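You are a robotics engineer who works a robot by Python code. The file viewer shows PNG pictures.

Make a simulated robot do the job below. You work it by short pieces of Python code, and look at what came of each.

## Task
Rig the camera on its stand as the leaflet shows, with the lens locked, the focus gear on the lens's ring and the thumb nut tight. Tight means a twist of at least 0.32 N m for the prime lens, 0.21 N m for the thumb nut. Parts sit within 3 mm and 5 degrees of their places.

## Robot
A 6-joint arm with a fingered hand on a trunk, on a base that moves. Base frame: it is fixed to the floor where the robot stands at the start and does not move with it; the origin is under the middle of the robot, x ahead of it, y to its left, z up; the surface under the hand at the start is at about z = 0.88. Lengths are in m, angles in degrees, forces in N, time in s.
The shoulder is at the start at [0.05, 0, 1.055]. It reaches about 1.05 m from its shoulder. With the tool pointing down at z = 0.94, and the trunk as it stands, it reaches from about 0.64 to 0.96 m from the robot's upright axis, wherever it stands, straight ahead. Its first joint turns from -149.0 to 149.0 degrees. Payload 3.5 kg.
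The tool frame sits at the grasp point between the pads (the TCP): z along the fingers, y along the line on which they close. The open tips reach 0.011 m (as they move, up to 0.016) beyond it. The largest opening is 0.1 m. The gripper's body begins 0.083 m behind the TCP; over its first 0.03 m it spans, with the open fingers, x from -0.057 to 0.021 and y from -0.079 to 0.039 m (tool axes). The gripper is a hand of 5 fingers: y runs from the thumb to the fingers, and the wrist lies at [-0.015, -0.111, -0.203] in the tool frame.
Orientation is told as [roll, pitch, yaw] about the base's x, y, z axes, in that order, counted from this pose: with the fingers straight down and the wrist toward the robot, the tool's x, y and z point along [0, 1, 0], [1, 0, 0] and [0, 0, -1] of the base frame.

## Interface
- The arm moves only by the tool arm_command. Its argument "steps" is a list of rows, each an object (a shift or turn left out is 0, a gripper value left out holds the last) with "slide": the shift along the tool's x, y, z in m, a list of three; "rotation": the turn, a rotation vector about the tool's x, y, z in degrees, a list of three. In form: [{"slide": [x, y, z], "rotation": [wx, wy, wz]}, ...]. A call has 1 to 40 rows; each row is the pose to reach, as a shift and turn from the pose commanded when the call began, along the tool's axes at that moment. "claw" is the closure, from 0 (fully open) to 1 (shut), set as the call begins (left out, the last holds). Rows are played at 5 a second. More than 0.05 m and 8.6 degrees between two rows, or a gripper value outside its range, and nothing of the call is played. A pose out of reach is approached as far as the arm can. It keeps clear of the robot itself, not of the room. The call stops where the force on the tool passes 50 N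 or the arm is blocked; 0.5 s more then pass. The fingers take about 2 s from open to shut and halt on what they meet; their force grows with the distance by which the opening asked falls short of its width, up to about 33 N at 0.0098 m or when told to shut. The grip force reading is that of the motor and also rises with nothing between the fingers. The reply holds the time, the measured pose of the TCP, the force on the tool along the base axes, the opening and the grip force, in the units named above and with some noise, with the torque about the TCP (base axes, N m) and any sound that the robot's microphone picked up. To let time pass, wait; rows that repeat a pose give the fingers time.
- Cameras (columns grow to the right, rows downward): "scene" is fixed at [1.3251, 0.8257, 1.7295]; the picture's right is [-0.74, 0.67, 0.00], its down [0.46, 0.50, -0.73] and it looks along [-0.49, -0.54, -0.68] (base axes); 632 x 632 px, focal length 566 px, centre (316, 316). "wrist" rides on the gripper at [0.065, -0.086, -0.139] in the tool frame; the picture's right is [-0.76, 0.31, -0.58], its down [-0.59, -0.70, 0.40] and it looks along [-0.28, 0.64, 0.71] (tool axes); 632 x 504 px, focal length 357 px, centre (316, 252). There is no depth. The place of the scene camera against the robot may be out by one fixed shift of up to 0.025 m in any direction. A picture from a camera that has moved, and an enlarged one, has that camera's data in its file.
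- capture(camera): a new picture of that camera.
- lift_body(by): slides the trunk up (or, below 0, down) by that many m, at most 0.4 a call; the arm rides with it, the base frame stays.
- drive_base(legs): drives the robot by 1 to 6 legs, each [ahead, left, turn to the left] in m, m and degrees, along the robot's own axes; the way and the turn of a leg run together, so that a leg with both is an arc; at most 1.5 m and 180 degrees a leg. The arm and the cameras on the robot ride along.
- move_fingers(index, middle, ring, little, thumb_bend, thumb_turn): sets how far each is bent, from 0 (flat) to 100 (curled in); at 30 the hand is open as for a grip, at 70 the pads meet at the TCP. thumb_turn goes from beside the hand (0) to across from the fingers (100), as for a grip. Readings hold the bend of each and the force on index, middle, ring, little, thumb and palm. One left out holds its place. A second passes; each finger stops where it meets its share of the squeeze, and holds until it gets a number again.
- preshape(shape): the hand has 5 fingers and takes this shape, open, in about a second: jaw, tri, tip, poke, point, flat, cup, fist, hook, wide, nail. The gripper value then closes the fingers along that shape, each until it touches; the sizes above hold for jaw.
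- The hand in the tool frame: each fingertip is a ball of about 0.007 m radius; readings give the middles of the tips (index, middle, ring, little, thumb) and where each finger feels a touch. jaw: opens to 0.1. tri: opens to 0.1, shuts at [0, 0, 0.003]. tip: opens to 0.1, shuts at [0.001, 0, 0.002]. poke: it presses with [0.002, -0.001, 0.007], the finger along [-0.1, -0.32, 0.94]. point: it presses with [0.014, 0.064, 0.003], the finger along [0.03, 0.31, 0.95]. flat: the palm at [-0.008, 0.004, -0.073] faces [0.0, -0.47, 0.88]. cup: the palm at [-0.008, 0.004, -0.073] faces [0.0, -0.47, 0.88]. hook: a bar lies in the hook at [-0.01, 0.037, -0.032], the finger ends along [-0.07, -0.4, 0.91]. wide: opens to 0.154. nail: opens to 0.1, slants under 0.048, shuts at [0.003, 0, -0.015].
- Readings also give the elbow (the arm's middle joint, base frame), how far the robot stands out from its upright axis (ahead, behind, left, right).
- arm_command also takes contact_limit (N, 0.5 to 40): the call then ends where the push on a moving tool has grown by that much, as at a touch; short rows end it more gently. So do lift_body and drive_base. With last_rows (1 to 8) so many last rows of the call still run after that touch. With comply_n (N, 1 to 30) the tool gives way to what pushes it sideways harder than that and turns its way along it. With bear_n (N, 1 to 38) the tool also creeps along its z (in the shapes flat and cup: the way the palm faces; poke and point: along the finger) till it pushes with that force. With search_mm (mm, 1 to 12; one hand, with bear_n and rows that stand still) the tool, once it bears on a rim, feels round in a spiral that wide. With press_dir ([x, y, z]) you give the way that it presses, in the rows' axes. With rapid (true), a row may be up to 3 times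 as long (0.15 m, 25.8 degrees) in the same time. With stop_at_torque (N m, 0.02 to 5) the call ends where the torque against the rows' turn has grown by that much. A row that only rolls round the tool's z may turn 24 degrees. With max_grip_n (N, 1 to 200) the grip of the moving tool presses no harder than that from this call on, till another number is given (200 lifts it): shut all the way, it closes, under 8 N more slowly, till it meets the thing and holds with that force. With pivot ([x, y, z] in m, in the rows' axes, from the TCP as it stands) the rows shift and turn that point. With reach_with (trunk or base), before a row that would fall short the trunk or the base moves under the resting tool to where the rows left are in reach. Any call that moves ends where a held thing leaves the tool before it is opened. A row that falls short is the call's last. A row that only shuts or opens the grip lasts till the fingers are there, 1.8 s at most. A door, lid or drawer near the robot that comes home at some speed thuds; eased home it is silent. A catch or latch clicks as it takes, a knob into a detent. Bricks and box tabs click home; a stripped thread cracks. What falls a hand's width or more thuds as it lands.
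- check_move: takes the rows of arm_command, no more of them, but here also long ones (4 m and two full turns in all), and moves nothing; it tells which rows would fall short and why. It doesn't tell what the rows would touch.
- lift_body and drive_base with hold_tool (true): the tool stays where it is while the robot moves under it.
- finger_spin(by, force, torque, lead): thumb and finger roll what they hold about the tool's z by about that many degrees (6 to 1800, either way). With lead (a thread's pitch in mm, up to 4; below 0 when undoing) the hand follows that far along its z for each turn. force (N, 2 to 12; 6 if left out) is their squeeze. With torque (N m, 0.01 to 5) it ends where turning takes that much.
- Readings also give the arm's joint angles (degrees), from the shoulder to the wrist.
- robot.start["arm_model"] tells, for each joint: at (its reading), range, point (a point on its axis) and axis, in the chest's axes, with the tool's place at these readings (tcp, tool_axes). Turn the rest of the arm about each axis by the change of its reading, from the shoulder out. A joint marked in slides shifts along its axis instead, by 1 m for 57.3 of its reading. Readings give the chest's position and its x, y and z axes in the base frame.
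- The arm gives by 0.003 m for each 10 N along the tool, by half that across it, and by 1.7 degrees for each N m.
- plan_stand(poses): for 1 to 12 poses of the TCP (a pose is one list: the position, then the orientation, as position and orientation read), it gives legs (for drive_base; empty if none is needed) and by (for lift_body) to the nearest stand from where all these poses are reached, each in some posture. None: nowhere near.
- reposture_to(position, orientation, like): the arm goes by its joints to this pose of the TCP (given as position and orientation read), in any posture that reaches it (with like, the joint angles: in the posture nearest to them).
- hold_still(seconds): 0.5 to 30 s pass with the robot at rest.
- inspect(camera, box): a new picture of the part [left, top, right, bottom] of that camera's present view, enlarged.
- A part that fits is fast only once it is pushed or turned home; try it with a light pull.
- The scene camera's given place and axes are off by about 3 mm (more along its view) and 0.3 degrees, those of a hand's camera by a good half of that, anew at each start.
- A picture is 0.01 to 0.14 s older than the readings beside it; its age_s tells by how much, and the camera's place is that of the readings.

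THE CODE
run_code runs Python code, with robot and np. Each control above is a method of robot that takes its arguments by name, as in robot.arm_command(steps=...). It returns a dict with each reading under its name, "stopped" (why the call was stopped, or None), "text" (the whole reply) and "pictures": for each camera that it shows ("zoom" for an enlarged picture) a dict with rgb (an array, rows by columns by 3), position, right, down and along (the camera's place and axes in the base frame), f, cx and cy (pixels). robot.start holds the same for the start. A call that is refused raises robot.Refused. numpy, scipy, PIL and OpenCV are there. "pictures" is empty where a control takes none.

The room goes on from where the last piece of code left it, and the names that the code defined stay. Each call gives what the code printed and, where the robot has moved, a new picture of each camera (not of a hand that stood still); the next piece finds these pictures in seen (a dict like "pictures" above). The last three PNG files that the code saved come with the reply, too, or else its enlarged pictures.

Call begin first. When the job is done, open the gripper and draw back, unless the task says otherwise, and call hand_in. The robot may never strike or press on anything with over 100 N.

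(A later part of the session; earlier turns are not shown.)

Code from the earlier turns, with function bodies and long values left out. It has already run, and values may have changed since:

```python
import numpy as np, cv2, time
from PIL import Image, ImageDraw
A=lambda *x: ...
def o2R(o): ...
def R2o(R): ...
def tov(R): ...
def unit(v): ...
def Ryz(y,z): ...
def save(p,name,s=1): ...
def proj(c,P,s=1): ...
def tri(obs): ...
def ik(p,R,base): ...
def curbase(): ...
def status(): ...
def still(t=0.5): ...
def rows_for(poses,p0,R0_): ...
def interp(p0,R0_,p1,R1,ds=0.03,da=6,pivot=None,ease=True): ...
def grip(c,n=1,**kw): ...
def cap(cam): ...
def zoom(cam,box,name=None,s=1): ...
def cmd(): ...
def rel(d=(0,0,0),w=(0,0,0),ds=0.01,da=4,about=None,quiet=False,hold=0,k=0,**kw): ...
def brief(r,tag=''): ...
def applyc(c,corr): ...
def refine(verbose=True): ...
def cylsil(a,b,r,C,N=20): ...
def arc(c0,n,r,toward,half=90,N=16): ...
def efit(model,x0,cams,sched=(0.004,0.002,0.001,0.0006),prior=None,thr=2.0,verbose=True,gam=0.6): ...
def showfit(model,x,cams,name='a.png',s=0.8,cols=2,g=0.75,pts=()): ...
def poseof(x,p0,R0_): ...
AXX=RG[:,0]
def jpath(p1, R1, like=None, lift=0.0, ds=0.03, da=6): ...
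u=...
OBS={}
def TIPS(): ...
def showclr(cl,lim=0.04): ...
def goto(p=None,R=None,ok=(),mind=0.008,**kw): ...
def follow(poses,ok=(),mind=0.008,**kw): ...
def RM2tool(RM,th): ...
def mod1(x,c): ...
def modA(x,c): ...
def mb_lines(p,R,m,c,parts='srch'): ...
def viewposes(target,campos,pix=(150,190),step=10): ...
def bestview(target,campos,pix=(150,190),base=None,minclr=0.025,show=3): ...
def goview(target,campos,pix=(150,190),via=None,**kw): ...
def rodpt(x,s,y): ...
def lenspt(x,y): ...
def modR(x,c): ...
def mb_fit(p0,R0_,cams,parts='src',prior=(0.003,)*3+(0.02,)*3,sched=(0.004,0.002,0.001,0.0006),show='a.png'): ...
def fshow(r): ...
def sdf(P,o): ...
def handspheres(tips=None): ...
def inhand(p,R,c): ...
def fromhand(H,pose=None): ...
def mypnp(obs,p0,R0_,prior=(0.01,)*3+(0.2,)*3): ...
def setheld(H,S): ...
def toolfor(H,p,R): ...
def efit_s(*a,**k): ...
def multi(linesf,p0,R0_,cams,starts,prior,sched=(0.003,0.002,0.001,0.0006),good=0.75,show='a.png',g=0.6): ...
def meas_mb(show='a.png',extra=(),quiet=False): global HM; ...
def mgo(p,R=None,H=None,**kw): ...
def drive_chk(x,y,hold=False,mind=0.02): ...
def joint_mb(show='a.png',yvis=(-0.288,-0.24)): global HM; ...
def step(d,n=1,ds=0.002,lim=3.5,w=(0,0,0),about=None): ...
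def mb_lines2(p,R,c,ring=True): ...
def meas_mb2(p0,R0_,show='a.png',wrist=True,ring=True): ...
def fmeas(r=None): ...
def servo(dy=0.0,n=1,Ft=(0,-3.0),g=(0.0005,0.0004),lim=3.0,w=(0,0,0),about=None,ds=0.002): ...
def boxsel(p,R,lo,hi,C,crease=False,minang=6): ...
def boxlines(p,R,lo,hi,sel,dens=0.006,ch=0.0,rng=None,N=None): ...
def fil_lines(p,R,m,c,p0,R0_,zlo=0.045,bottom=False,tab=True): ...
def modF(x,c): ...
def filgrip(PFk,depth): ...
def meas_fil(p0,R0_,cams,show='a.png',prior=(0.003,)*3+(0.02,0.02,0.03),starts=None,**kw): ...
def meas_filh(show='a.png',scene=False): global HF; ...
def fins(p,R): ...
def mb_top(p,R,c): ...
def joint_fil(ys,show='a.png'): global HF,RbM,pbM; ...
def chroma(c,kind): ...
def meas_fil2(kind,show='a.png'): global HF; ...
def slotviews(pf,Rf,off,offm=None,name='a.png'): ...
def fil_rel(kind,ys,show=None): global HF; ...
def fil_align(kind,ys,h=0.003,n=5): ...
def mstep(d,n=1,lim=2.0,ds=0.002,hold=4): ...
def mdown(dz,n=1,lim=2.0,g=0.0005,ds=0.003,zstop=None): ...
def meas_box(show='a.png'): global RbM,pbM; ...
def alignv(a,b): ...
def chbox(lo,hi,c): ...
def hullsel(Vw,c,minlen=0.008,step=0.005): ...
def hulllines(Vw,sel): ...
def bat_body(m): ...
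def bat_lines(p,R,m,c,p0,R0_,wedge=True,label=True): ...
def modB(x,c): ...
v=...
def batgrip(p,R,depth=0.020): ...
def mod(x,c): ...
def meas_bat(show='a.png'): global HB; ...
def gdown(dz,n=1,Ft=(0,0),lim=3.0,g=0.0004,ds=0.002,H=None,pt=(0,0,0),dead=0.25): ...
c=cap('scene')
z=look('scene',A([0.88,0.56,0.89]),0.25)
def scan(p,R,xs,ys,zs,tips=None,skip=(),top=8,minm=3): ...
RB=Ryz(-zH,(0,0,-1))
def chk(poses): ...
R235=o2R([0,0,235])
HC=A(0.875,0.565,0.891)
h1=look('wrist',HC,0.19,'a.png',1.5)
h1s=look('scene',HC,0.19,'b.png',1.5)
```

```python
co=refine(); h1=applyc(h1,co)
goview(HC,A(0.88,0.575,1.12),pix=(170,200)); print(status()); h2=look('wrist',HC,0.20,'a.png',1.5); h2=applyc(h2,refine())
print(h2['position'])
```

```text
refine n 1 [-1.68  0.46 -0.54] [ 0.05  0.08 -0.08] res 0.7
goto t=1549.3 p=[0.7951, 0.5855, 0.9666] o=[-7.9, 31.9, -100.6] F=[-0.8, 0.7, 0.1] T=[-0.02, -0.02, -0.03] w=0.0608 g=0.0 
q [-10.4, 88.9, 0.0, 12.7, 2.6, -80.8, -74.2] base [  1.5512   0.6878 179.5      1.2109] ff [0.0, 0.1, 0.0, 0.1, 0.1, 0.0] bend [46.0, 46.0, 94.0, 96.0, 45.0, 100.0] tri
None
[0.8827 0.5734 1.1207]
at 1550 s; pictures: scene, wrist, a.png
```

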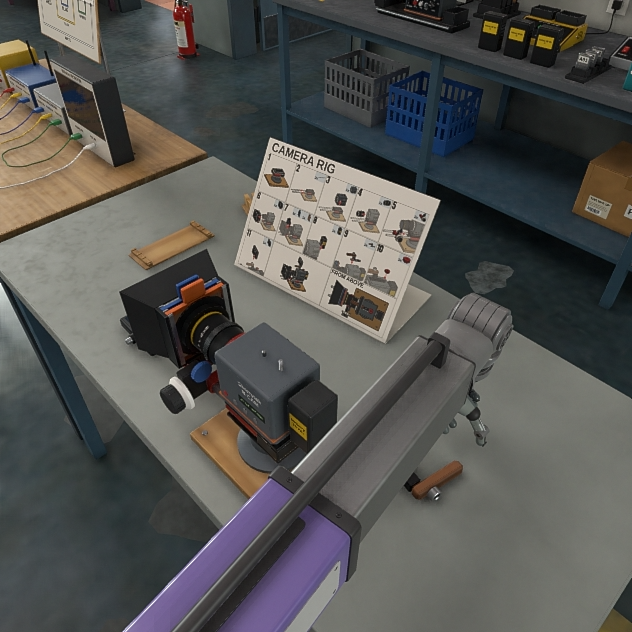

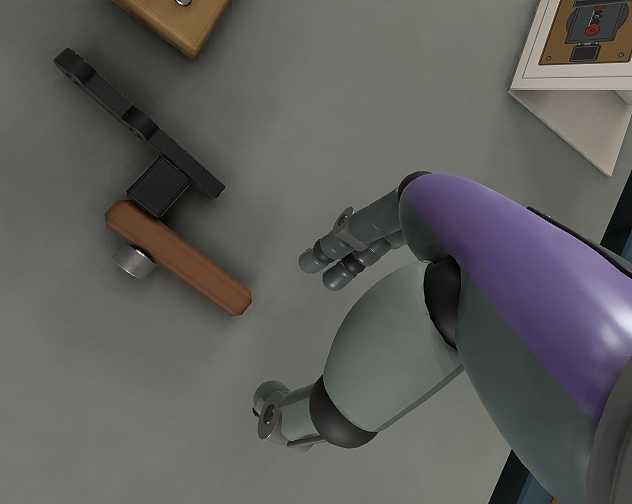

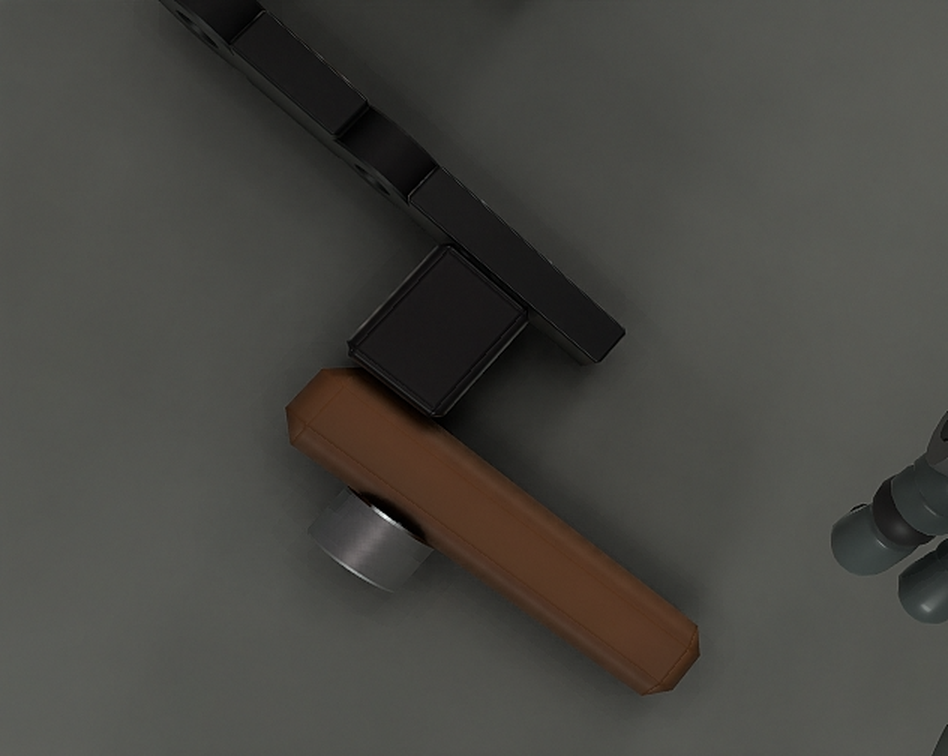

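```python
h2=zoom('wrist',[20,30,383,320]); save(h2,'a.png',1.5)
goview(HC,A(0.83,0.44,1.07),pix=(170,220)); print(status())
c=cap('wrist'); u,v=proj(c,HC); print(u,v)
h3=zoom('wrist',[max(0,u-180),max(0,v-143),max(0,u-180)+360,max(0,v-143)+287]); save(h3,'b.png',1.5); h3=applyc(h3,refine())
print(h3['position'])
```

```text
no view
Traceback (most recent call last):
  File "code231", line 2, in <module>
    goview(HC,A(0.83,0.44,1.07),pix=(170,220)); print(status())
    ~~~~~~^^^^^^^^^^^^^^^^^^^^^^^^^^^^^^^^^^^^
Halt: no view
at 1550 s; pictures: a.png
```

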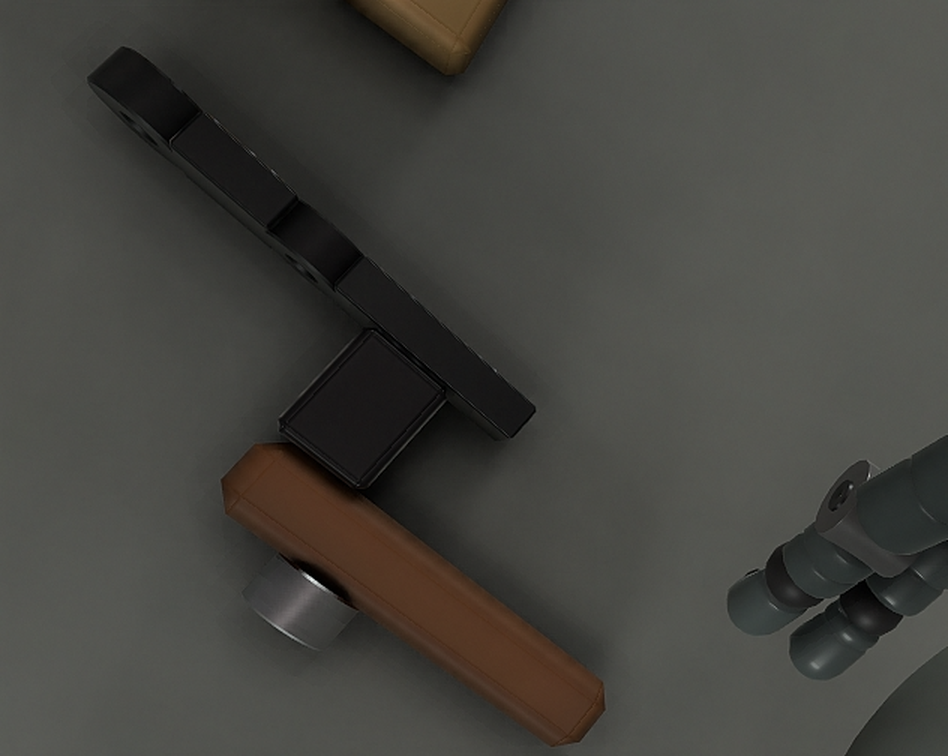

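```python
def rect(c,p0,ax,ay,xr,yr,res=0.00015,g=0.6,grid=0.01):
    xs=np.arange(xr[0],xr[1],res); ys=np.arange(yr[1],yr[0],-res)
    P=A(p0)+xs[None,:,None]*A(ax)+ys[:,None,None]*A(ay); U=proj(c,P)-0.5
    im=cv2.remap(bright(c,g)['rgb'],U[...,0].astype(np.float32),U[...,1].astype(np.float32),cv2.INTER_CUBIC)
    I=Image.fromarray(im); d=ImageDraw.Draw(I)
    for x in np.arange(np.ceil(xr[0]/grid),xr[1]/grid)*grid:
        d.text(((x-xr[0])/res+2,2),f'{x*1000:.0f}',fill=(255,255,0))
        for y in np.arange(np.ceil(yr[0]/grid),yr[1]/grid)*grid:
            u,v=(x-xr[0])/res,(yr[1]-y)/res; d.line([u-2,v,u+2,v],fill=(0,255,0)); d.line([u,v-2,u,v+2],fill=(0,255,0))
    for y in np.arange(np.ceil(yr[0]/grid),yr[1]/grid)*grid: d.text((2,(yr[1]-y)/res-10),f'{y*1000:.0f}',fill=(255,255,0))
    return np.array(I)
s=1.5
pts={'stud':[(h1,187/s,79/s),(z,157,378),(h1s,122/s,594/s),(h2,138/s,124/s)],
'pin':[(h1,351/s,195/s),(z,232,331),(h1s,272/s,506/s),(h2,301/s,268/s)],
'sock':[(h1,371/s,578/s),(z,423,394)],
'footfront_bot':[(h1,612/s,306/s),(z,327,233),(h1s,459/s,316/s),(h2,537/s,410/s)],
'footfront_top':[(h1,593/s,336/s),(z,341,250),(h1s,486/s,346/s),(h2,511/s,437/s)]}
T={}
for k,o in pts.items(): T[k],e=tri(o); print(k,T[k],e)
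yH=unit((T['stud']-T['pin'])*A(1,1,0)); zH=np.cross([0,0,1],yH); print(yH,zH,np.linalg.norm(T['stud']-T['pin']))
O=T['pin'].copy(); O[2]=0.902
save(rect(h2,O,yH,zH,(-0.125,0.055),(-0.02,0.075)),'a.png')
O[2]=0.891
save(rect(h2,O,yH,zH,(-0.125,0.055),(-0.02,0.075)),'b.png')
```

```text
stud [0.9465 0.5354 0.8906] [0.68, 1.31, 0.24, 1.35]
pin [0.9103 0.5419 0.891 ] [0.49, 0.73, 0.46, 0.72]
sock [0.8759 0.61   0.8913] [0.57, 0.57]
footfront_bot [0.8545 0.5416 0.9006] [0.22, 0.39, 0.35, 0.62]
footfront_top [0.8561 0.5502 0.9006] [0.16, 0.56, 0.31, 0.8]
[ 0.9845 -0.1752 -0.    ] [ 0.1752  0.9845 -0.    ] 0.03686852591241708
at 1550 s; pictures: a.png, b.png
```

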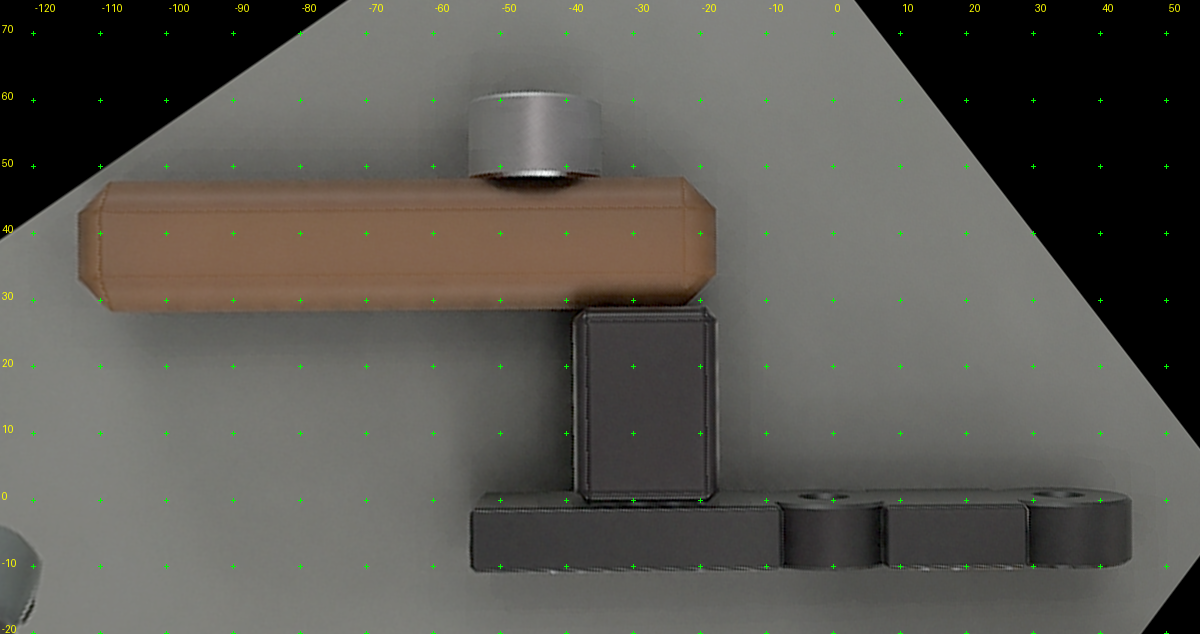

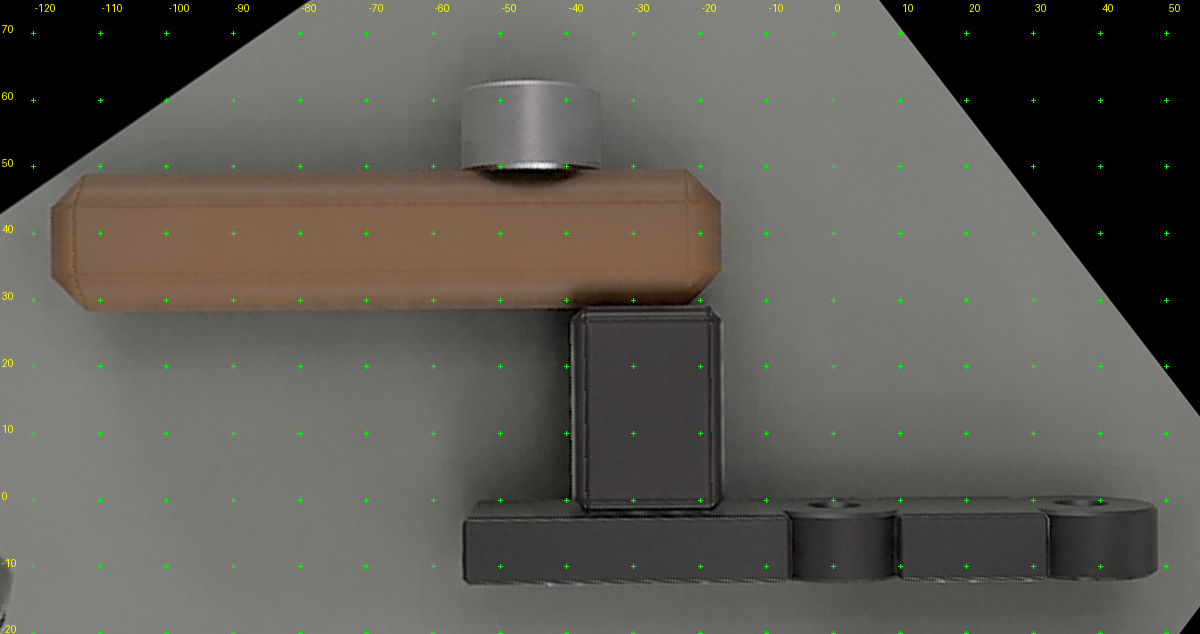

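```python
HD=dict(t=0.0095,w=0.010,yf=-0.0545,rr=0.0105,rh=0.0038,d=0.037,wz0=0.0295,wz1=0.0495,ww=0.011,wy0=-0.1155,wy1=-0.0175,ch=0.005,sy=-0.0455,sr=0.01025,sz=0.0625)
def hsel(p,R,c,D=HD):
    C=c['position']; q=(C-p)@R; S={}
    S['f']=boxsel(p,R,(-D['w'],D['yf'],-D['t']),(D['w'],-0.008,0),C,crease=True)
    V=chbox((-D['ww'],D['wy0'],D['wz0']),(D['ww'],D['wy1'],D['wz1']),D['ch']); S['w']=hullsel(p+V@R.T,c,minlen=0.008); S['q']=q
    return S
def hlines(p,R,c,S,D=HD,parts='fwsrh'):
    C=c['position']; L=[]; q=S['q']; W=lambda P:p+A(P)@R.T; up=R[:,2]
    if 'f' in parts:
        sf=[e for e in S['f'] if e[0]==1 or (e[0]==0 and e[2]==0) or (e[0]==2 and e[4]==0)]
        L+=boxlines(p,R,(-D['w'],D['yf'],-D['t']),(D['w'],-0.008,0),sf,N={0:4,1:8,2:3})
        L+=boxlines(p,R,(-D['w'],0.008,-D['t']),(D['w'],D['d']-0.008,0),[e for e in S['f'] if e[0]==1],N={1:6})
    if 'w' in parts:
        V=chbox((-D['ww'],D['wy0'],D['wz0']),(D['ww'],D['wy1'],D['wz1']),D['ch']); L+=hulllines(W(V),S['w'])
    if 's' in parts:
        L+=cylsil(W((0,D['sy'],D['wz1']+0.003)),W((0,D['sy'],D['sz']-0.002)),D['sr'],C,4)
        if q[2]>D['sz']: L.append(arc(W((0,D['sy'],D['sz']-0.0003)),up,D['sr']-0.0003,W((0,D['sy'],0))-C,80,10))
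    if 'r' in parts:
        e=W((0,D['d'],0)); L.append(arc(e,up,D['rr'],R[:,1],100,14)); 
        L.append(arc(W((0,D['d'],-D['t'])),up,D['rr'],R[:,1]*0.5+unit(C-e),50,8))
    if 'h' in parts and q[2]/np.linalg.norm(q)>0.25:
        for y in(0,D['d']): L.append(circle(W((0,y,0)),up,D['rh'],12))
    return L
pH0=T['pin'].copy(); RH0=np.array([[0,0,1],yH,zH]).T
cams=[h1,h2,z]; SS={id(c):hsel(pH0,RH0,c) for c in cams}
keys=['t','w','yf','rr','wz0','wz1','ww','wy0','wy1','sy','sr','sz']
def mod(x,c):
    D=dict(HD); 
    for i,k in enumerate(keys): D[k]+=x[6+i]
    p,R=poseof(x,pH0,RH0); i=[id(k) for k in cams].index(id(c))
    if i>0: p=p+x[6+len(keys)+3*(i-1):][:3]
    return hlines(p,R,c,SS[id(c)],D)
x=efit(mod,np.zeros(6+len(keys)+6),cams,sched=(0.002,0.001,0.0007,0.0005),prior=[0.003]*3+[0.03]*3+[0.001]*len(keys)+[0.0006]*6)
print((x*1000).round(2)); print({k:round((HD[k]+x[6+i])*1000,2) for i,k in enumerate(keys)})
showfit(mod,x,cams,'a.png',s=1,g=0.6)
```

```text
efit: 418/447 pts, inliers 355, median 0.06 mm
[-0.52 -1.53 -2.07  3.96 -2.52 10.44  0.02  0.15 -0.25 -0.05  0.78  0.71 -0.02  0.45  0.37  0.46  0.14  0.15  0.62  0.72  2.13 -0.58  1.07  0.17]
{'t': np.float64(9.52), 'w': np.float64(10.15), 'yf': np.float64(-54.75), 'rr': np.float64(10.45), 'wz0': np.float64(30.28), 'wz1': np.float64(50.21), 'ww': np.float64(10.98), 'wy0': np.float64(-115.05), 'wy1': np.float64(-17.13), 'sy': np.float64(-45.04), 'sr': np.float64(10.39), 'sz': np.float64(62.65)}
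at 1550 s; pictures: a.png
```

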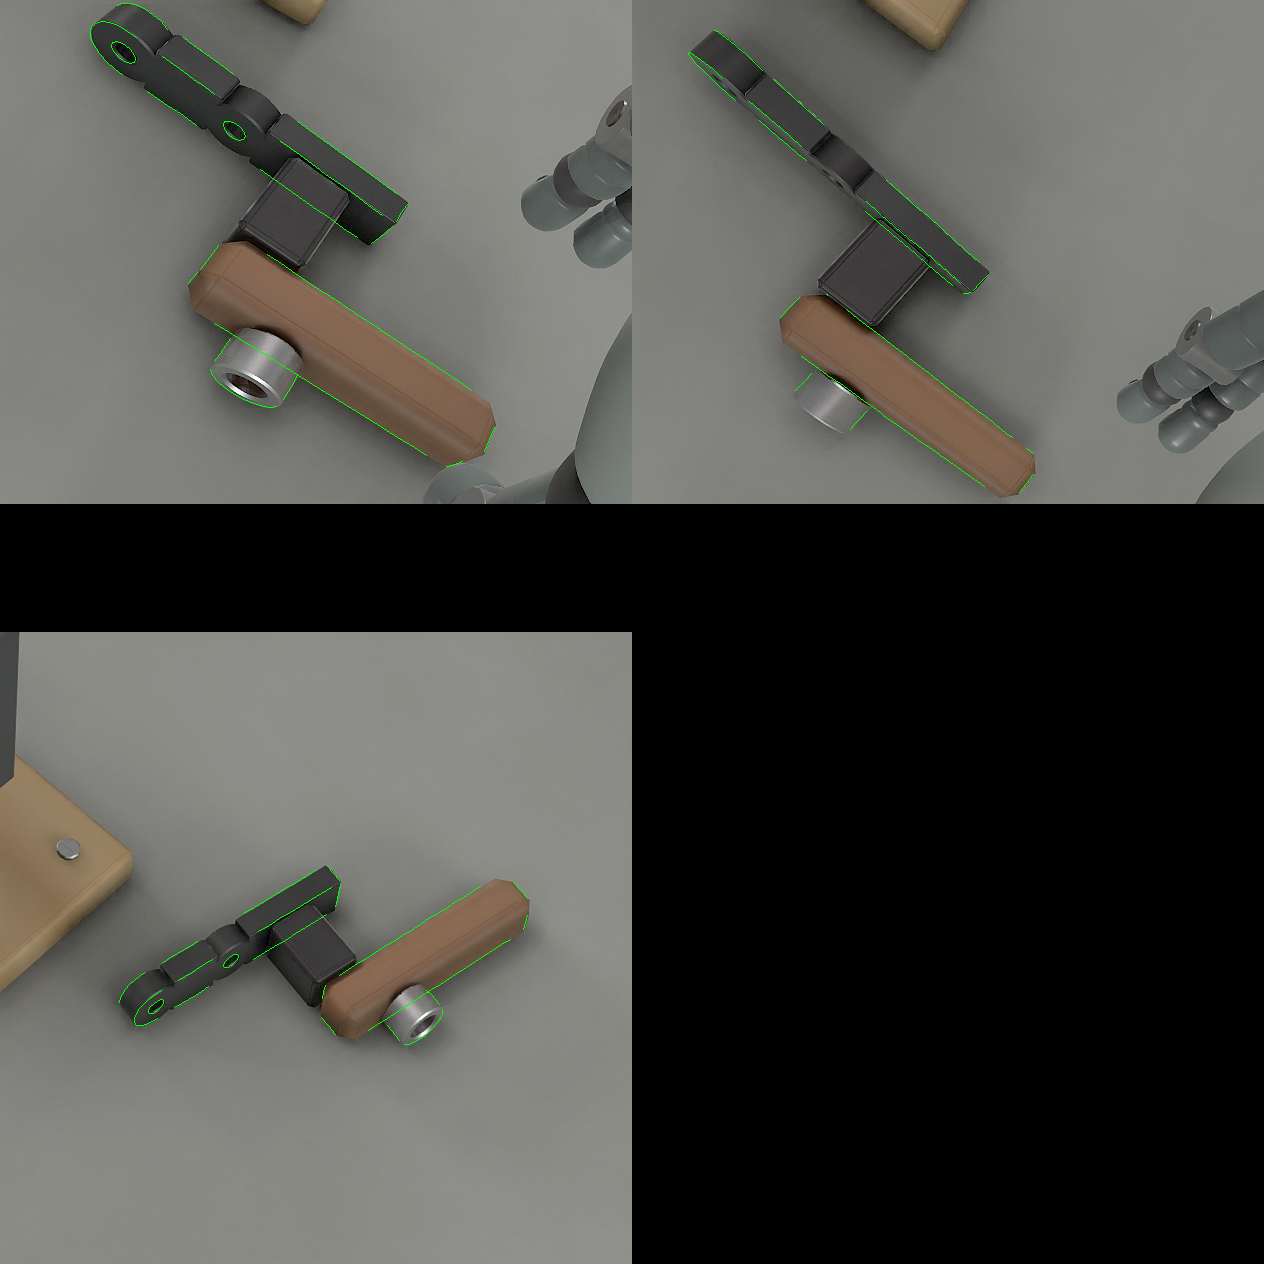

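```python
for i,k in enumerate(keys): HD[k]+=x[6+i]
pH,RH=poseof(x,pH0,RH0); pH=pH+A(0.0003,0.0005,0.0011); print(pH,RH)
yH=unit(RH[:,1]*A(1,1,0)); zH=np.cross([0,0,1],yH); RB=Ryz(-zH,(0,0,-1))
PG=pH+RH@A(0,-0.077,0.0402); print(PG)
grip(0.6)
goto(PG*A(1,1,0)+A(0,0,0.96),RB)
goto(PG*A(1,1,0)+A(0,0,0.925),RB,ok=('handle',)); still(0.5); print(TIPS())
def hfit(p,R,cams,show='a.png',prior=(0.003,)*3+(0.03,)*3,sched=(0.003,0.0015,0.0008,0.0005),parts='fwsrh'):
    SS={id(c):hsel(p,R,c) for c in cams}
    def mod(x,c): return hlines(*poseof(x,p,R),c,SS[id(c)],parts=parts)
    x=efit(mod,np.zeros(6),cams,sched=sched,prior=list(prior))
    if show: showfit(mod,x,cams,show,s=1.4 if len(cams)==1 else 1,g=0.6,cols=len(cams))
    return poseof(x,p,R)
def zfit(cam,P,m=20):
    c=cap(cam); U=proj(c,A(P)); lo=U.min(0)-m; hi=U.max(0)+m; Hh,Ww=c['rgb'].shape[:2]; w=min(Ww,max(hi[0]-lo[0],(hi[1]-lo[1])*Ww/Hh,Ww/6)); h=w*Hh/Ww; cc=(lo+hi)/2
    l=np.clip(cc[0]-w/2,0,Ww-w); t=np.clip(cc[1]-h/2,0,Hh-h); return zoom(cam,[l,t,l+w,t+h])
HV=A([[x_,y_,z_] for x_ in(-0.011,0.011) for y_,z_ in((0.048,0),(0.048,-0.01),(-0.055,-0.01),(-0.115,0.03),(-0.115,0.05),(-0.035,0.063))])
c=zfit('wrist',pH+HV@RH.T); p2,R2=hfit(pH,RH,[c],prior=(0.002,0.002,0.0005,0.005,0.005,0.02)); print((p2-pH)*1000,tov(R2@RH.T))
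```

```text
[0.91   0.5409 0.89  ] [[-0.0025  0.9863  0.1649]
 [-0.004  -0.1649  0.9863]
 [ 1.      0.0018  0.0043]]
[0.8407 0.5932 0.89  ]
grip t=1551.4 p=[0.7971, 0.5851, 0.9663] o=[-8.3, 32.0, -100.7] F=[-0.03, 0.12, -0.11] T=[0.02, -0.01, 0.01] w=0.0414 g=0.1 
  ff [0.0, 0.0, 0.1, 0.0, 0.0, 0.1]
goto t=1553.5 p=[0.8407, 0.5934, 0.9605] o=[-0.1, -0.1, -99.4] F=[0.0, 0.4, -0.5] T=[0.03, 0.01, 0.04] w=0.041 g=0.0 
goto t=1554.2 p=[0.8396, 0.593, 0.9238] o=[0.0, -0.1, -99.4] F=[0.8, 0.7, 0.1] T=[0.02, -0.01, 0.02] w=0.041 g=0.1 
[[ 0.0091  0.0272  0.0042]
 [-0.0094  0.0268  0.004 ]
 [-0.0244 -0.0172 -0.0412]
 [-0.0346 -0.0143 -0.0487]
 [ 0.0002 -0.029   0.0028]]
efit: 140/161 pts, inliers 123, median 0.05 mm
[-0.9226 -0.0842  0.0428] [-0.0131 -0.0153 -0.0708]
at 1555 s; pictures: scene, wrist, a.png
```

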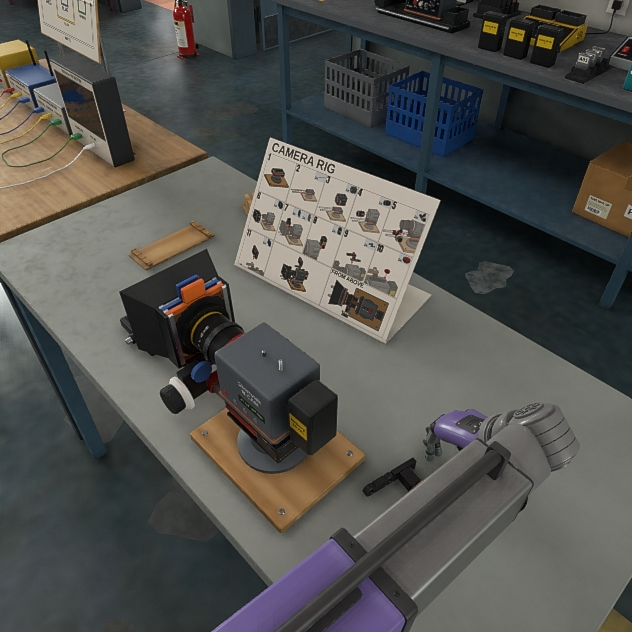

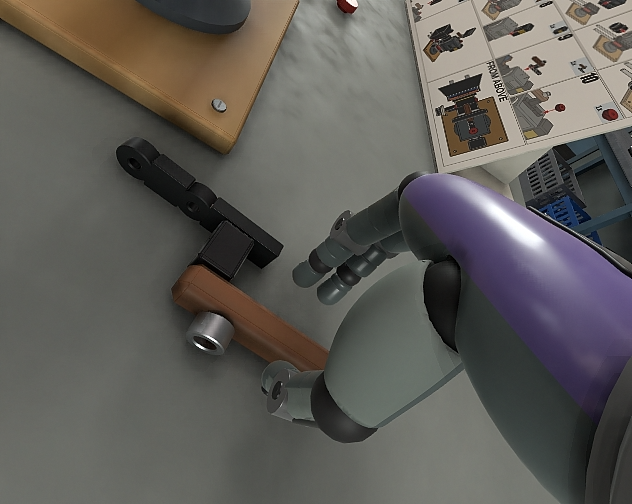

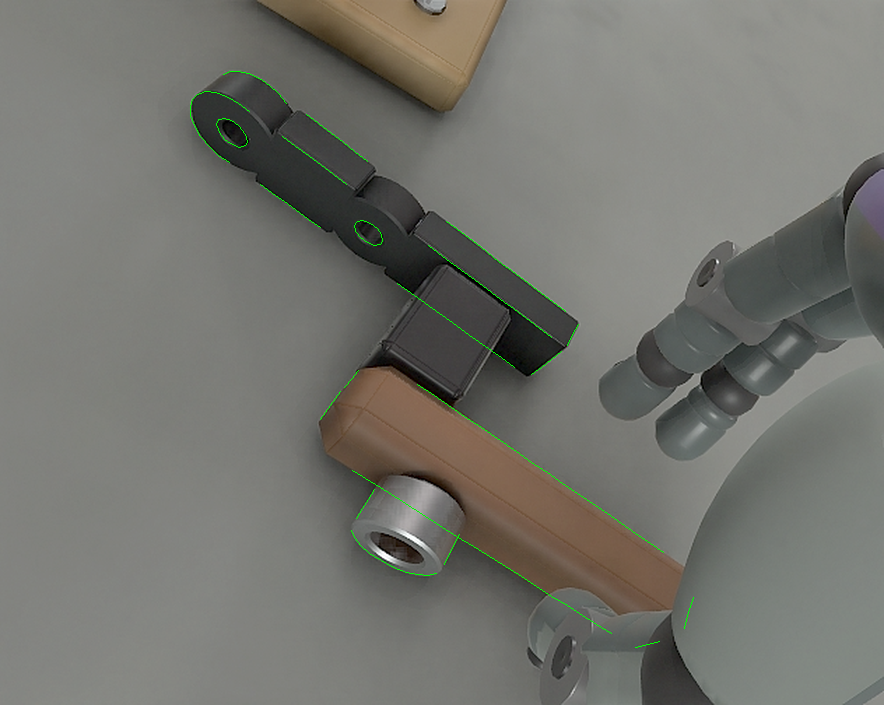

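```python
PG=p2+R2@A(0,-0.077,0.0402); tp=PG+RB@A(0,0.0008,0); tp[2]=0.8932
goto(tp+A(0,0,0.008),RB,ok=('handle','table'),ds=0.008)
goto(tp,RB,ok=('handle','table'),ds=0.004,contact_limit=3)
r=still(0.6); brief(r)
grip(0.74,2,max_grip_n=4); grip(1.0,3,max_grip_n=4); print(TIPS()); grip(1.0,3,max_grip_n=12); grip(1.0,3,max_grip_n=26); print(TIPS())
c=zfit('wrist',pH+HV@RH.T); p3,R3=hfit(p2,R2,[c]); print((p3-p2)*1000,tov(R3@R2.T))
```

```text
goto t=1556.6 p=[0.8391, 0.5929, 0.901] o=[0.0, -0.1, -99.4] F=[0.5, -0.4, -0.2] T=[0.01, 0.01, 0.0] w=0.041 g=0.1 
goto t=1557.4 p=[0.8403, 0.5921, 0.8943] o=[0.0, -0.1, -99.4] F=[-0.6, -0.7, 0.7] T=[-0.01, 0.02, 0.02] w=0.041 g=0.0 
 t=1558.0 p=[0.8403, 0.592, 0.8946] o=[0.0, -0.1, -99.4] F=[0.04, 0.18, -0.1] T=[0.0, 0.0, 0.0] w=0.041 g=0.0 
grip t=1559.5 p=[0.8403, 0.592, 0.8947] o=[0.0, -0.1, -99.4] F=[0.19, 0.17, -0.13] T=[-0.02, -0.03, 0.04] w=0.0259 g=0.1 
  ff [0.1, 0.1, 0.0, 0.1, 0.0, 0.0]
grip t=1561.1 p=[0.8403, 0.592, 0.8946] o=[0.0, -0.1, -99.4] F=[-0.09, 0.22, 0.08] T=[0.01, 0.03, -0.01] w=0.0159 g=3.0 touch: [[0.0082, 0.0104, 0.004], [-0.0092, 0.0099, 0.0042], -, -, [0.0005, -0.0096, 0.0035]]
  ff [2.3, 2.1, 0.0, 0.0, 4.3, 0.0]
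[[ 0.0077  0.0152  0.0039]
 [-0.0095  0.0151  0.0043]
 [-0.0231 -0.0189 -0.049 ]
 [-0.0322 -0.0173 -0.0571]
 [-0.0001 -0.0166  0.0027]]
grip t=1561.9 p=[0.8404, 0.5921, 0.8944] o=[0.0, -0.1, -99.4] F=[-0.18, -0.24, -0.04] T=[0.01, 0.02, -0.01] w=0.0157 g=12.1 touch: [[0.0077, 0.0098, 0.0033], [-0.0091, 0.01, 0.0044], -, -, [0.0005, -0.0095, 0.0029]]
  ff [5.8, 5.5, 0.1, 0.0, 11.5, 0.1]
grip t=1562.6 p=[0.8403, 0.5921, 0.8945] o=[0.0, -0.1, -99.4] F=[-0.06, -0.04, 0.05] T=[-0.02, -0.01, 0.01] w=0.0119 g=25.7 touch: [[0.0062, 0.0103, 0.0037], [-0.0099, 0.01, 0.0041], -, -, [-0.0006, -0.0106, 0.003]]
  ff [13.3, 11.2, 0.0, 0.1, 24.9, 0.1]
[[ 0.0071  0.0139  0.0037]
 [-0.0103  0.0135  0.0039]
 [-0.0227 -0.0189 -0.0548]
 [-0.0324 -0.0172 -0.0623]
 [-0.0005 -0.0147  0.0027]]
efit: 138/161 pts, inliers 117, median 0.07 mm
[-0.4541  0.1419  0.229 ] [0.0071 0.0512 0.0934]
at 1563 s; pictures: scene, wrist, a.png
```

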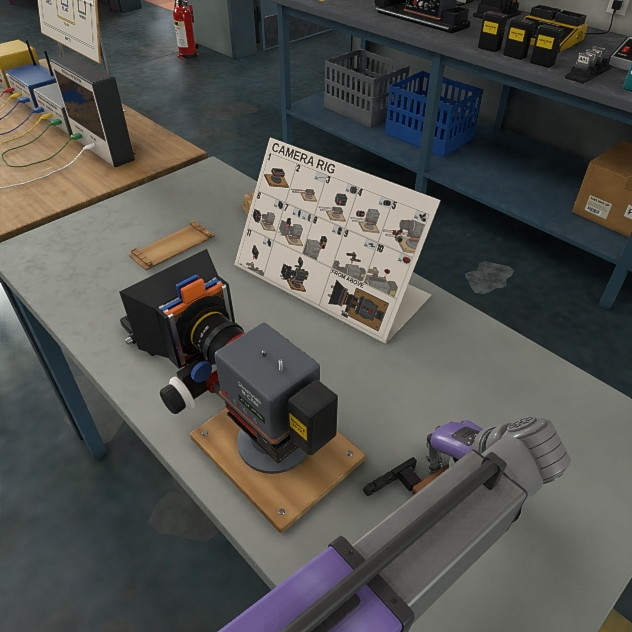

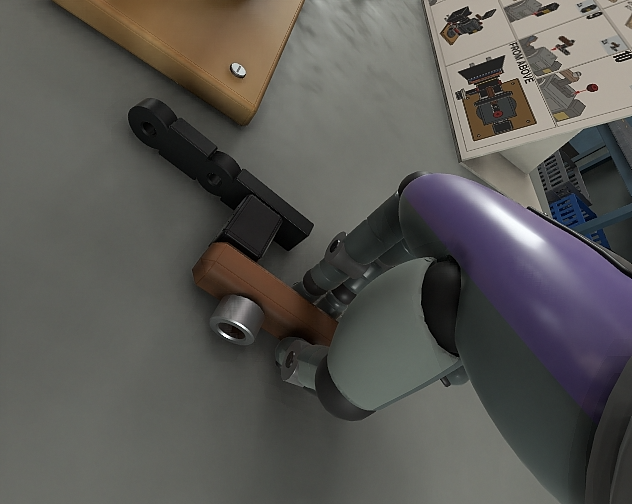

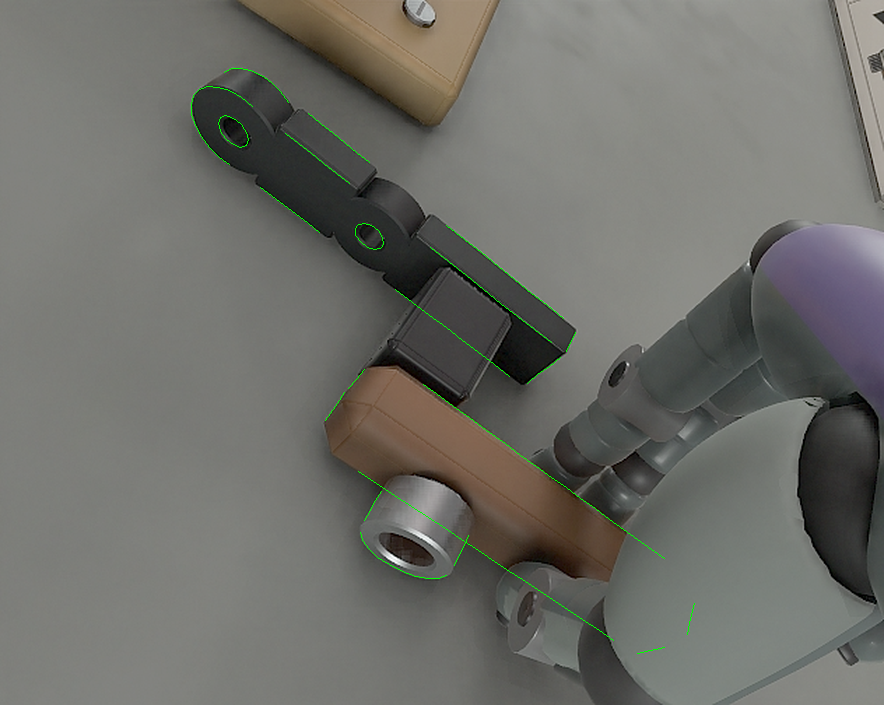

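```python
HH0=inhand(p3,R3,c); print(HH0[0]*1000,tov(HH0[1]))
OBS.pop('handle',None)
HS=A([[0,y_,0.04,0.013] for y_ in np.linspace(-0.105,-0.027,6)]+[[0,y_,-0.0045,0.0115] for y_ in np.linspace(-0.046,0.037,7)]+[[0,-0.028,0.015,0.014],[0,-0.045,0.056,0.012]])
setheld(HH0,HS)
rel((0,0,0.012),ds=0.003); r=still(1.0); brief(r)
def hmeas(H,show='a.png'):
    p,R=fromhand(H); c=zfit('wrist',p+HV@R.T); p,R=fromhand(H,c['tcp']); p2,R2=hfit(p,R,[c],show,prior=(0.002,)*3+(0.04,)*3); H2=inhand(p2,R2,c)
    print('  in hand',(H2[0]*1000).round(2),'change',((H2[0]-H[0])*1000).round(2),tov(H[1].T@H2[1]).round(2)); return H2
HH=hmeas(HH0)
```

```text
[75.7917 39.3163  4.301 ] [ 69.4464  69.6132 -69.1233]
rel t=1563.8 p=[0.8394, 0.5915, 0.9054] o=[-0.1, 0.0, -99.4] F=[0.4, -0.2, -0.9] T=[0.06, 0.04, 0.0] w=0.0117 g=25.9 touch: [[0.0073, 0.0103, 0.0046], [-0.01, 0.0094, 0.003], -, -, [-0.0009, -0.0096, 0.0029]]
 t=1564.8 p=[0.8394, 0.5914, 0.9053] o=[-0.1, 0.0, -99.4] F=[-0.01, -0.27, -1.45] T=[0.03, 0.05, -0.01] w=0.0116 g=25.7 touch: [[0.0066, 0.01, 0.0041], [-0.0106, 0.0086, 0.0033], -, -, [-0.0013, -0.0094, 0.0032]]
efit: 87/161 pts, inliers 38, median 0.40 mm
  in hand [75.29 39.3   4.55] change [-0.5  -0.02  0.25] [-0.1   0.41 -2.17]
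at 1565 s; pictures: scene, wrist, a.png
```

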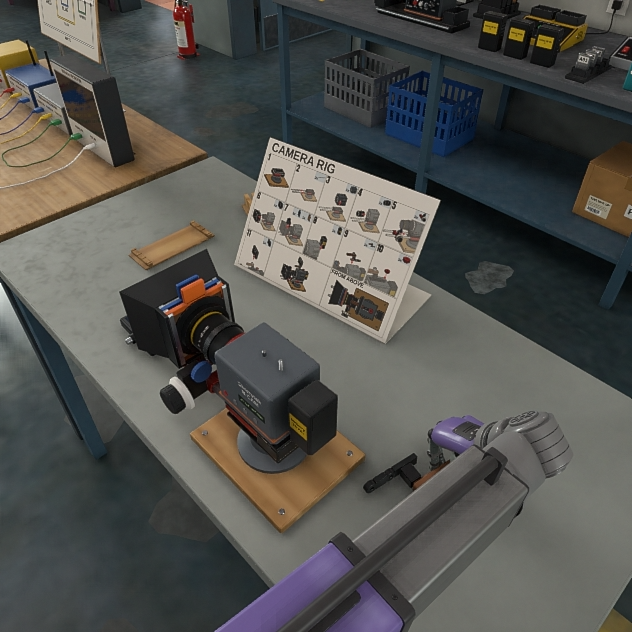

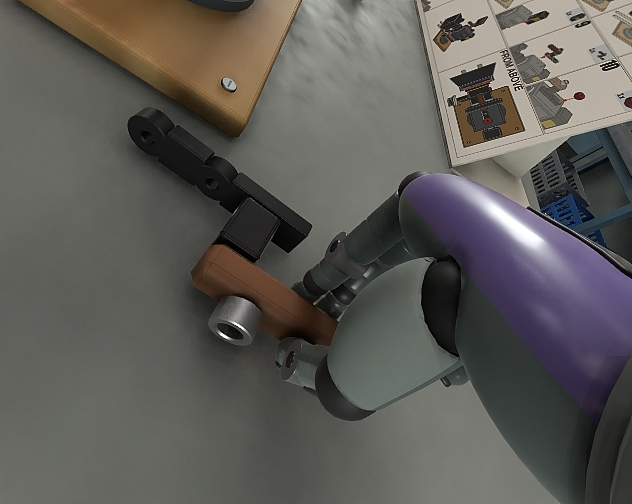

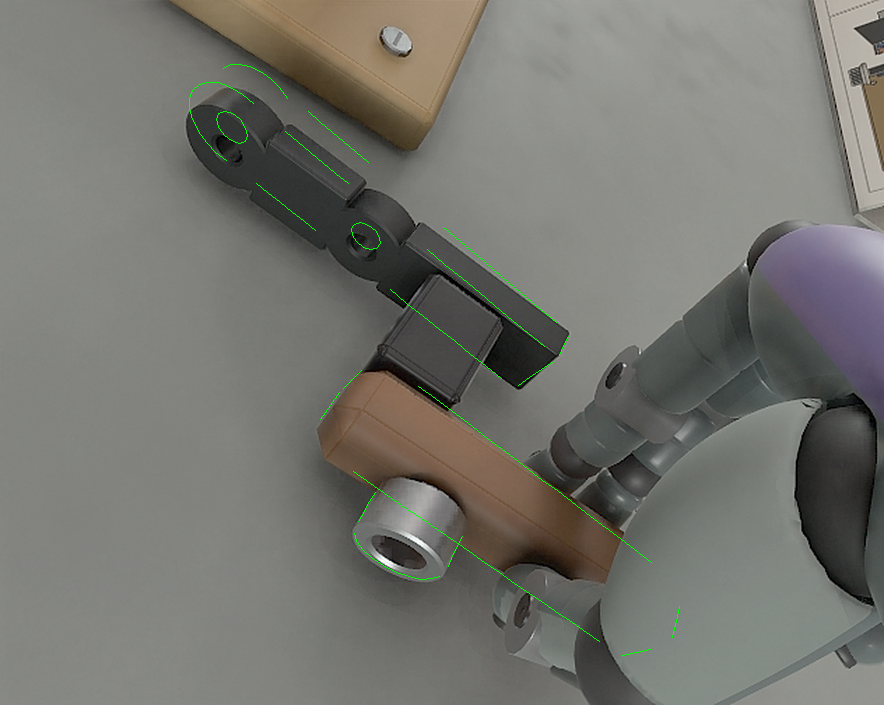

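```python
GP=A(0,-0.077,0.0402)
def hmeas(H,show='a.png',starts=None,extra=()):
    p,R=fromhand(H); c=zfit('wrist',p+HV@R.T,m=30); p,R=fromhand(H,c['tcp']); cams=[c]+list(extra)
    SS={id(k):hsel(p,R,k) for k in cams}
    st=[((0,0,0),w,GP) for w in (starts or [(0,0,0),(0,0,2),(0,0,-2),(2,0,0),(-2,0,0),(0,0,4),(0,0,-4),(2,0,2),(2,0,-2),(-2,0,2),(-2,0,-2),(4,0,0),(-4,0,0),(0,0,6),(0,0,-6)])]
    p2,R2=multi(lambda p,R,k:hlines(p,R,k,SS[id(k)]),p,R,cams,st,(0.003,)*3+(0.04,)*3,sched=(0.003,0.0015,0.0008,0.0005),good=0.68,show=show)
    H2=inhand(p2,R2,c)
    print('  in hand',(H2[0]*1000).round(2),'change',((H2[0]-H[0])*1000).round(2),tov(H[1].T@H2[1]).round(2),'grip pt',((H2[0]+H2[1]@GP)*1000).round(1)); return H2
HH=hmeas(HH0); still(3); HH=hmeas(HH)
```

```text
fit inliers 117/161
  in hand [74.87 38.92  8.24] change [-0.92 -0.4   3.94] [-0.52  0.03  3.23] grip pt [-1.6 -2.   3.7]
  fit inliers 117/161
  in hand [76.97 35.58  7.48] change [ 2.1  -3.34 -0.76] [ 2.44  0.08 -0.56] grip pt [-1.2 -2.1  3.6]
at 1568 s; pictures: scene, wrist, a.png
```

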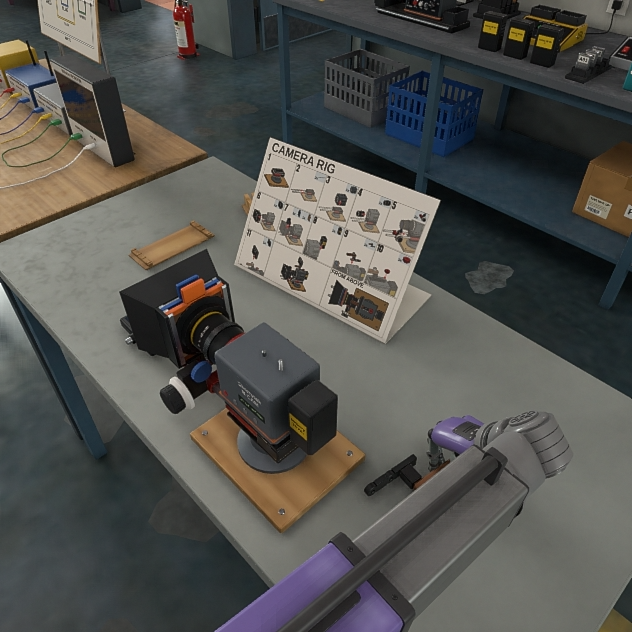

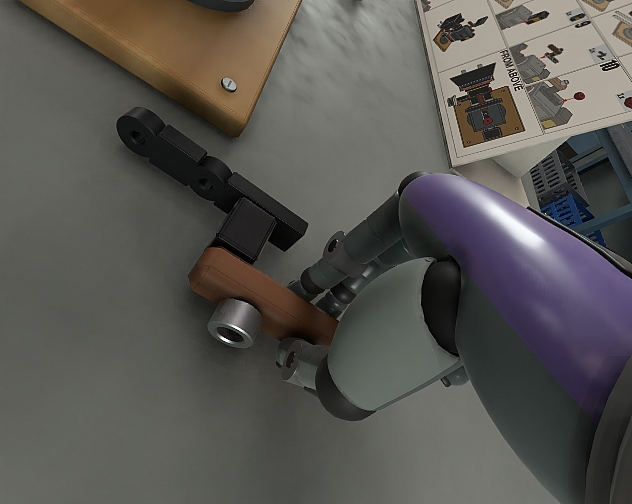

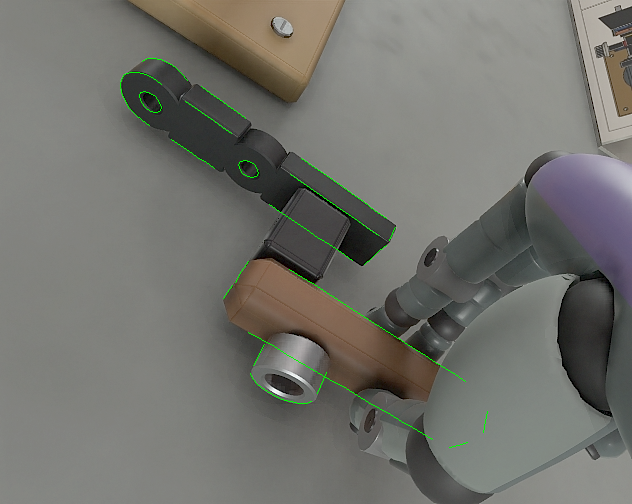

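```python
setheld(HH,HS)
rel((0,0,0.08),ds=0.015)
RP=Ryz((0,0,-1),-AXX)
poses,q0,q1=jpath(A(0.76,0.49,1.26),RP); print(q0.round(0),q1.round(0)); follow(poses,run=False)
```

```text
rel t=1569.6 p=[0.8395, 0.5911, 0.9864] o=[-0.1, 0.0, -99.4] F=[0.4, 0.3, -1.3] T=[-0.02, -0.01, -0.01] w=0.0097 g=26.2 touch: [[0.0092, 0.0078, 0.0032], [-0.0078, 0.0103, 0.0035], -, -, [-0.0014, -0.0107, 0.003]]
[  1.  88.   0.  10.  37. -84. -85.] [ -22.  106.    0.    7.  -19.  -56. -157.]
{}
23 rows; sweep [0.7287 0.4317 0.9731] [0.9481 0.6759 1.36  ] margin 14.9
at 1570 s; pictures: scene, wrist
```

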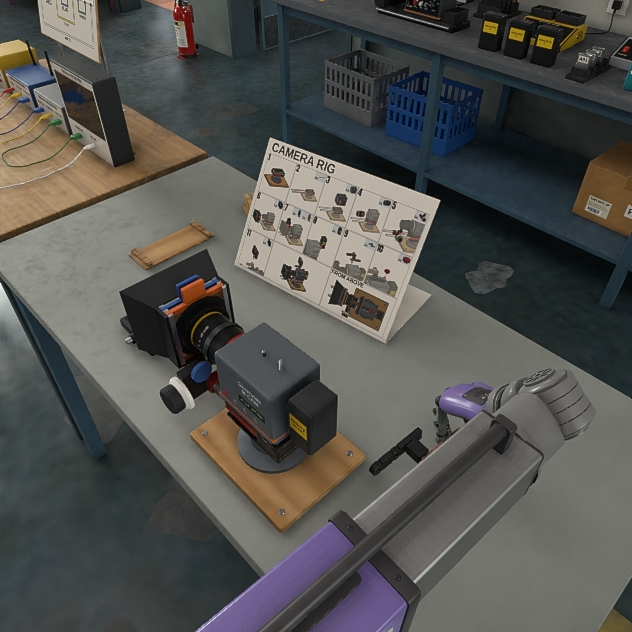

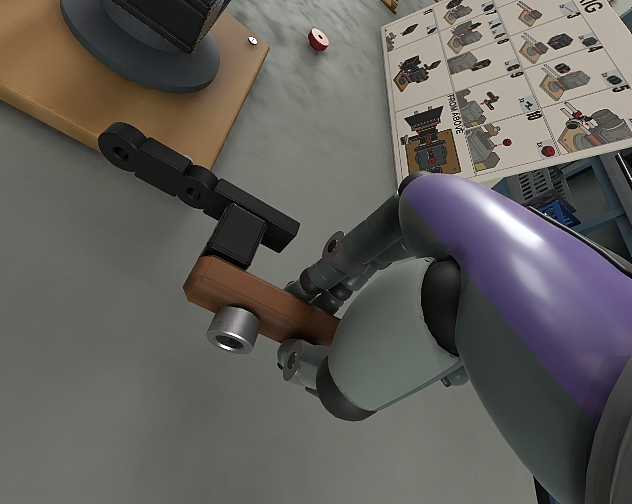

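```python
big=[(0,0,0),(2,0,0),(-2,0,0),(4,0,0),(-4,0,0),(0,0,2),(0,0,-2),(2,0,2),(2,0,-2),(-2,0,2),(-2,0,-2),(6,0,0),(-6,0,0),(4,0,-2),(4,0,2),(0,0,4),(0,0,-4)]
for i in range(4):
    r=still(2); print(r['t'],r['finger forces'],r['bend'],(TIPS()[[0,1,4]]*1000).round(1).tolist())
    HH=hmeas(HH,starts=big)
print(tov(HH0[1].T@HH[1]))
```

```text
1571.6 [11.2, 14.7, 0.0, 0.1, 25.8, 0.1] [65.0, 65.0, 100.0, 100.0, 64.0, 100.0] [[9.8, 13.1, 3.6], [-4.4, 13.3, 4.0], [0.8, -15.0, 3.4]]
  fit inliers 112/161
  in hand [78.55 36.2  15.52] change [1.58 0.62 8.04] [-0.64  0.28  5.12] grip pt [ 1.4 -2.3  4.6]
1573.6 [13.6, 10.7, 0.1, 0.0, 24.3, 0.0] [63.0, 66.0, 100.0, 100.0, 65.0, 100.0] [[11.2, 13.8, 4.7], [-11.1, 12.5, 3.4], [3.0, -15.7, 3.4]]
  fit inliers 113/161
  in hand [74.84 44.31 15.11] change [-3.71  8.11 -0.41] [-6.1   1.36 -0.74] grip pt [ 2.2 -2.2  4.7]
1575.6 [11.8, 13.9, 0.0, 0.0, 25.6, 0.0] [64.0, 64.0, 100.0, 100.0, 65.0, 100.0] [[11.2, 13.8, 4.7], [-8.9, 15.3, 4.8], [1.2, -14.1, 1.9]]
  fit inliers 117/161
  in hand [79.38 36.24 14.59] change [ 4.54 -8.06 -0.52] [ 6.89  1.32 -1.44] grip pt [ 1.6 -1.2  5. ]
1577.6 [10.8, 14.1, 0.1, 0.0, 25.0, 0.0] [67.0, 63.0, 100.0, 100.0, 65.0, 100.0] [[11.4, 10.2, 2.8], [-4.2, 15.4, 3.5], [-4.9, -15.7, 2.3]]
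  fit inliers 36/161
  in hand [82.85 26.62 11.99] change [ 3.47 -9.62 -2.61] [  9.42 -10.85  -0.64] grip pt [-0.6  2.8  9.9]
[11.7634 -7.4101  4.3965]
at 1578 s; pictures: scene, wrist, a.png
```

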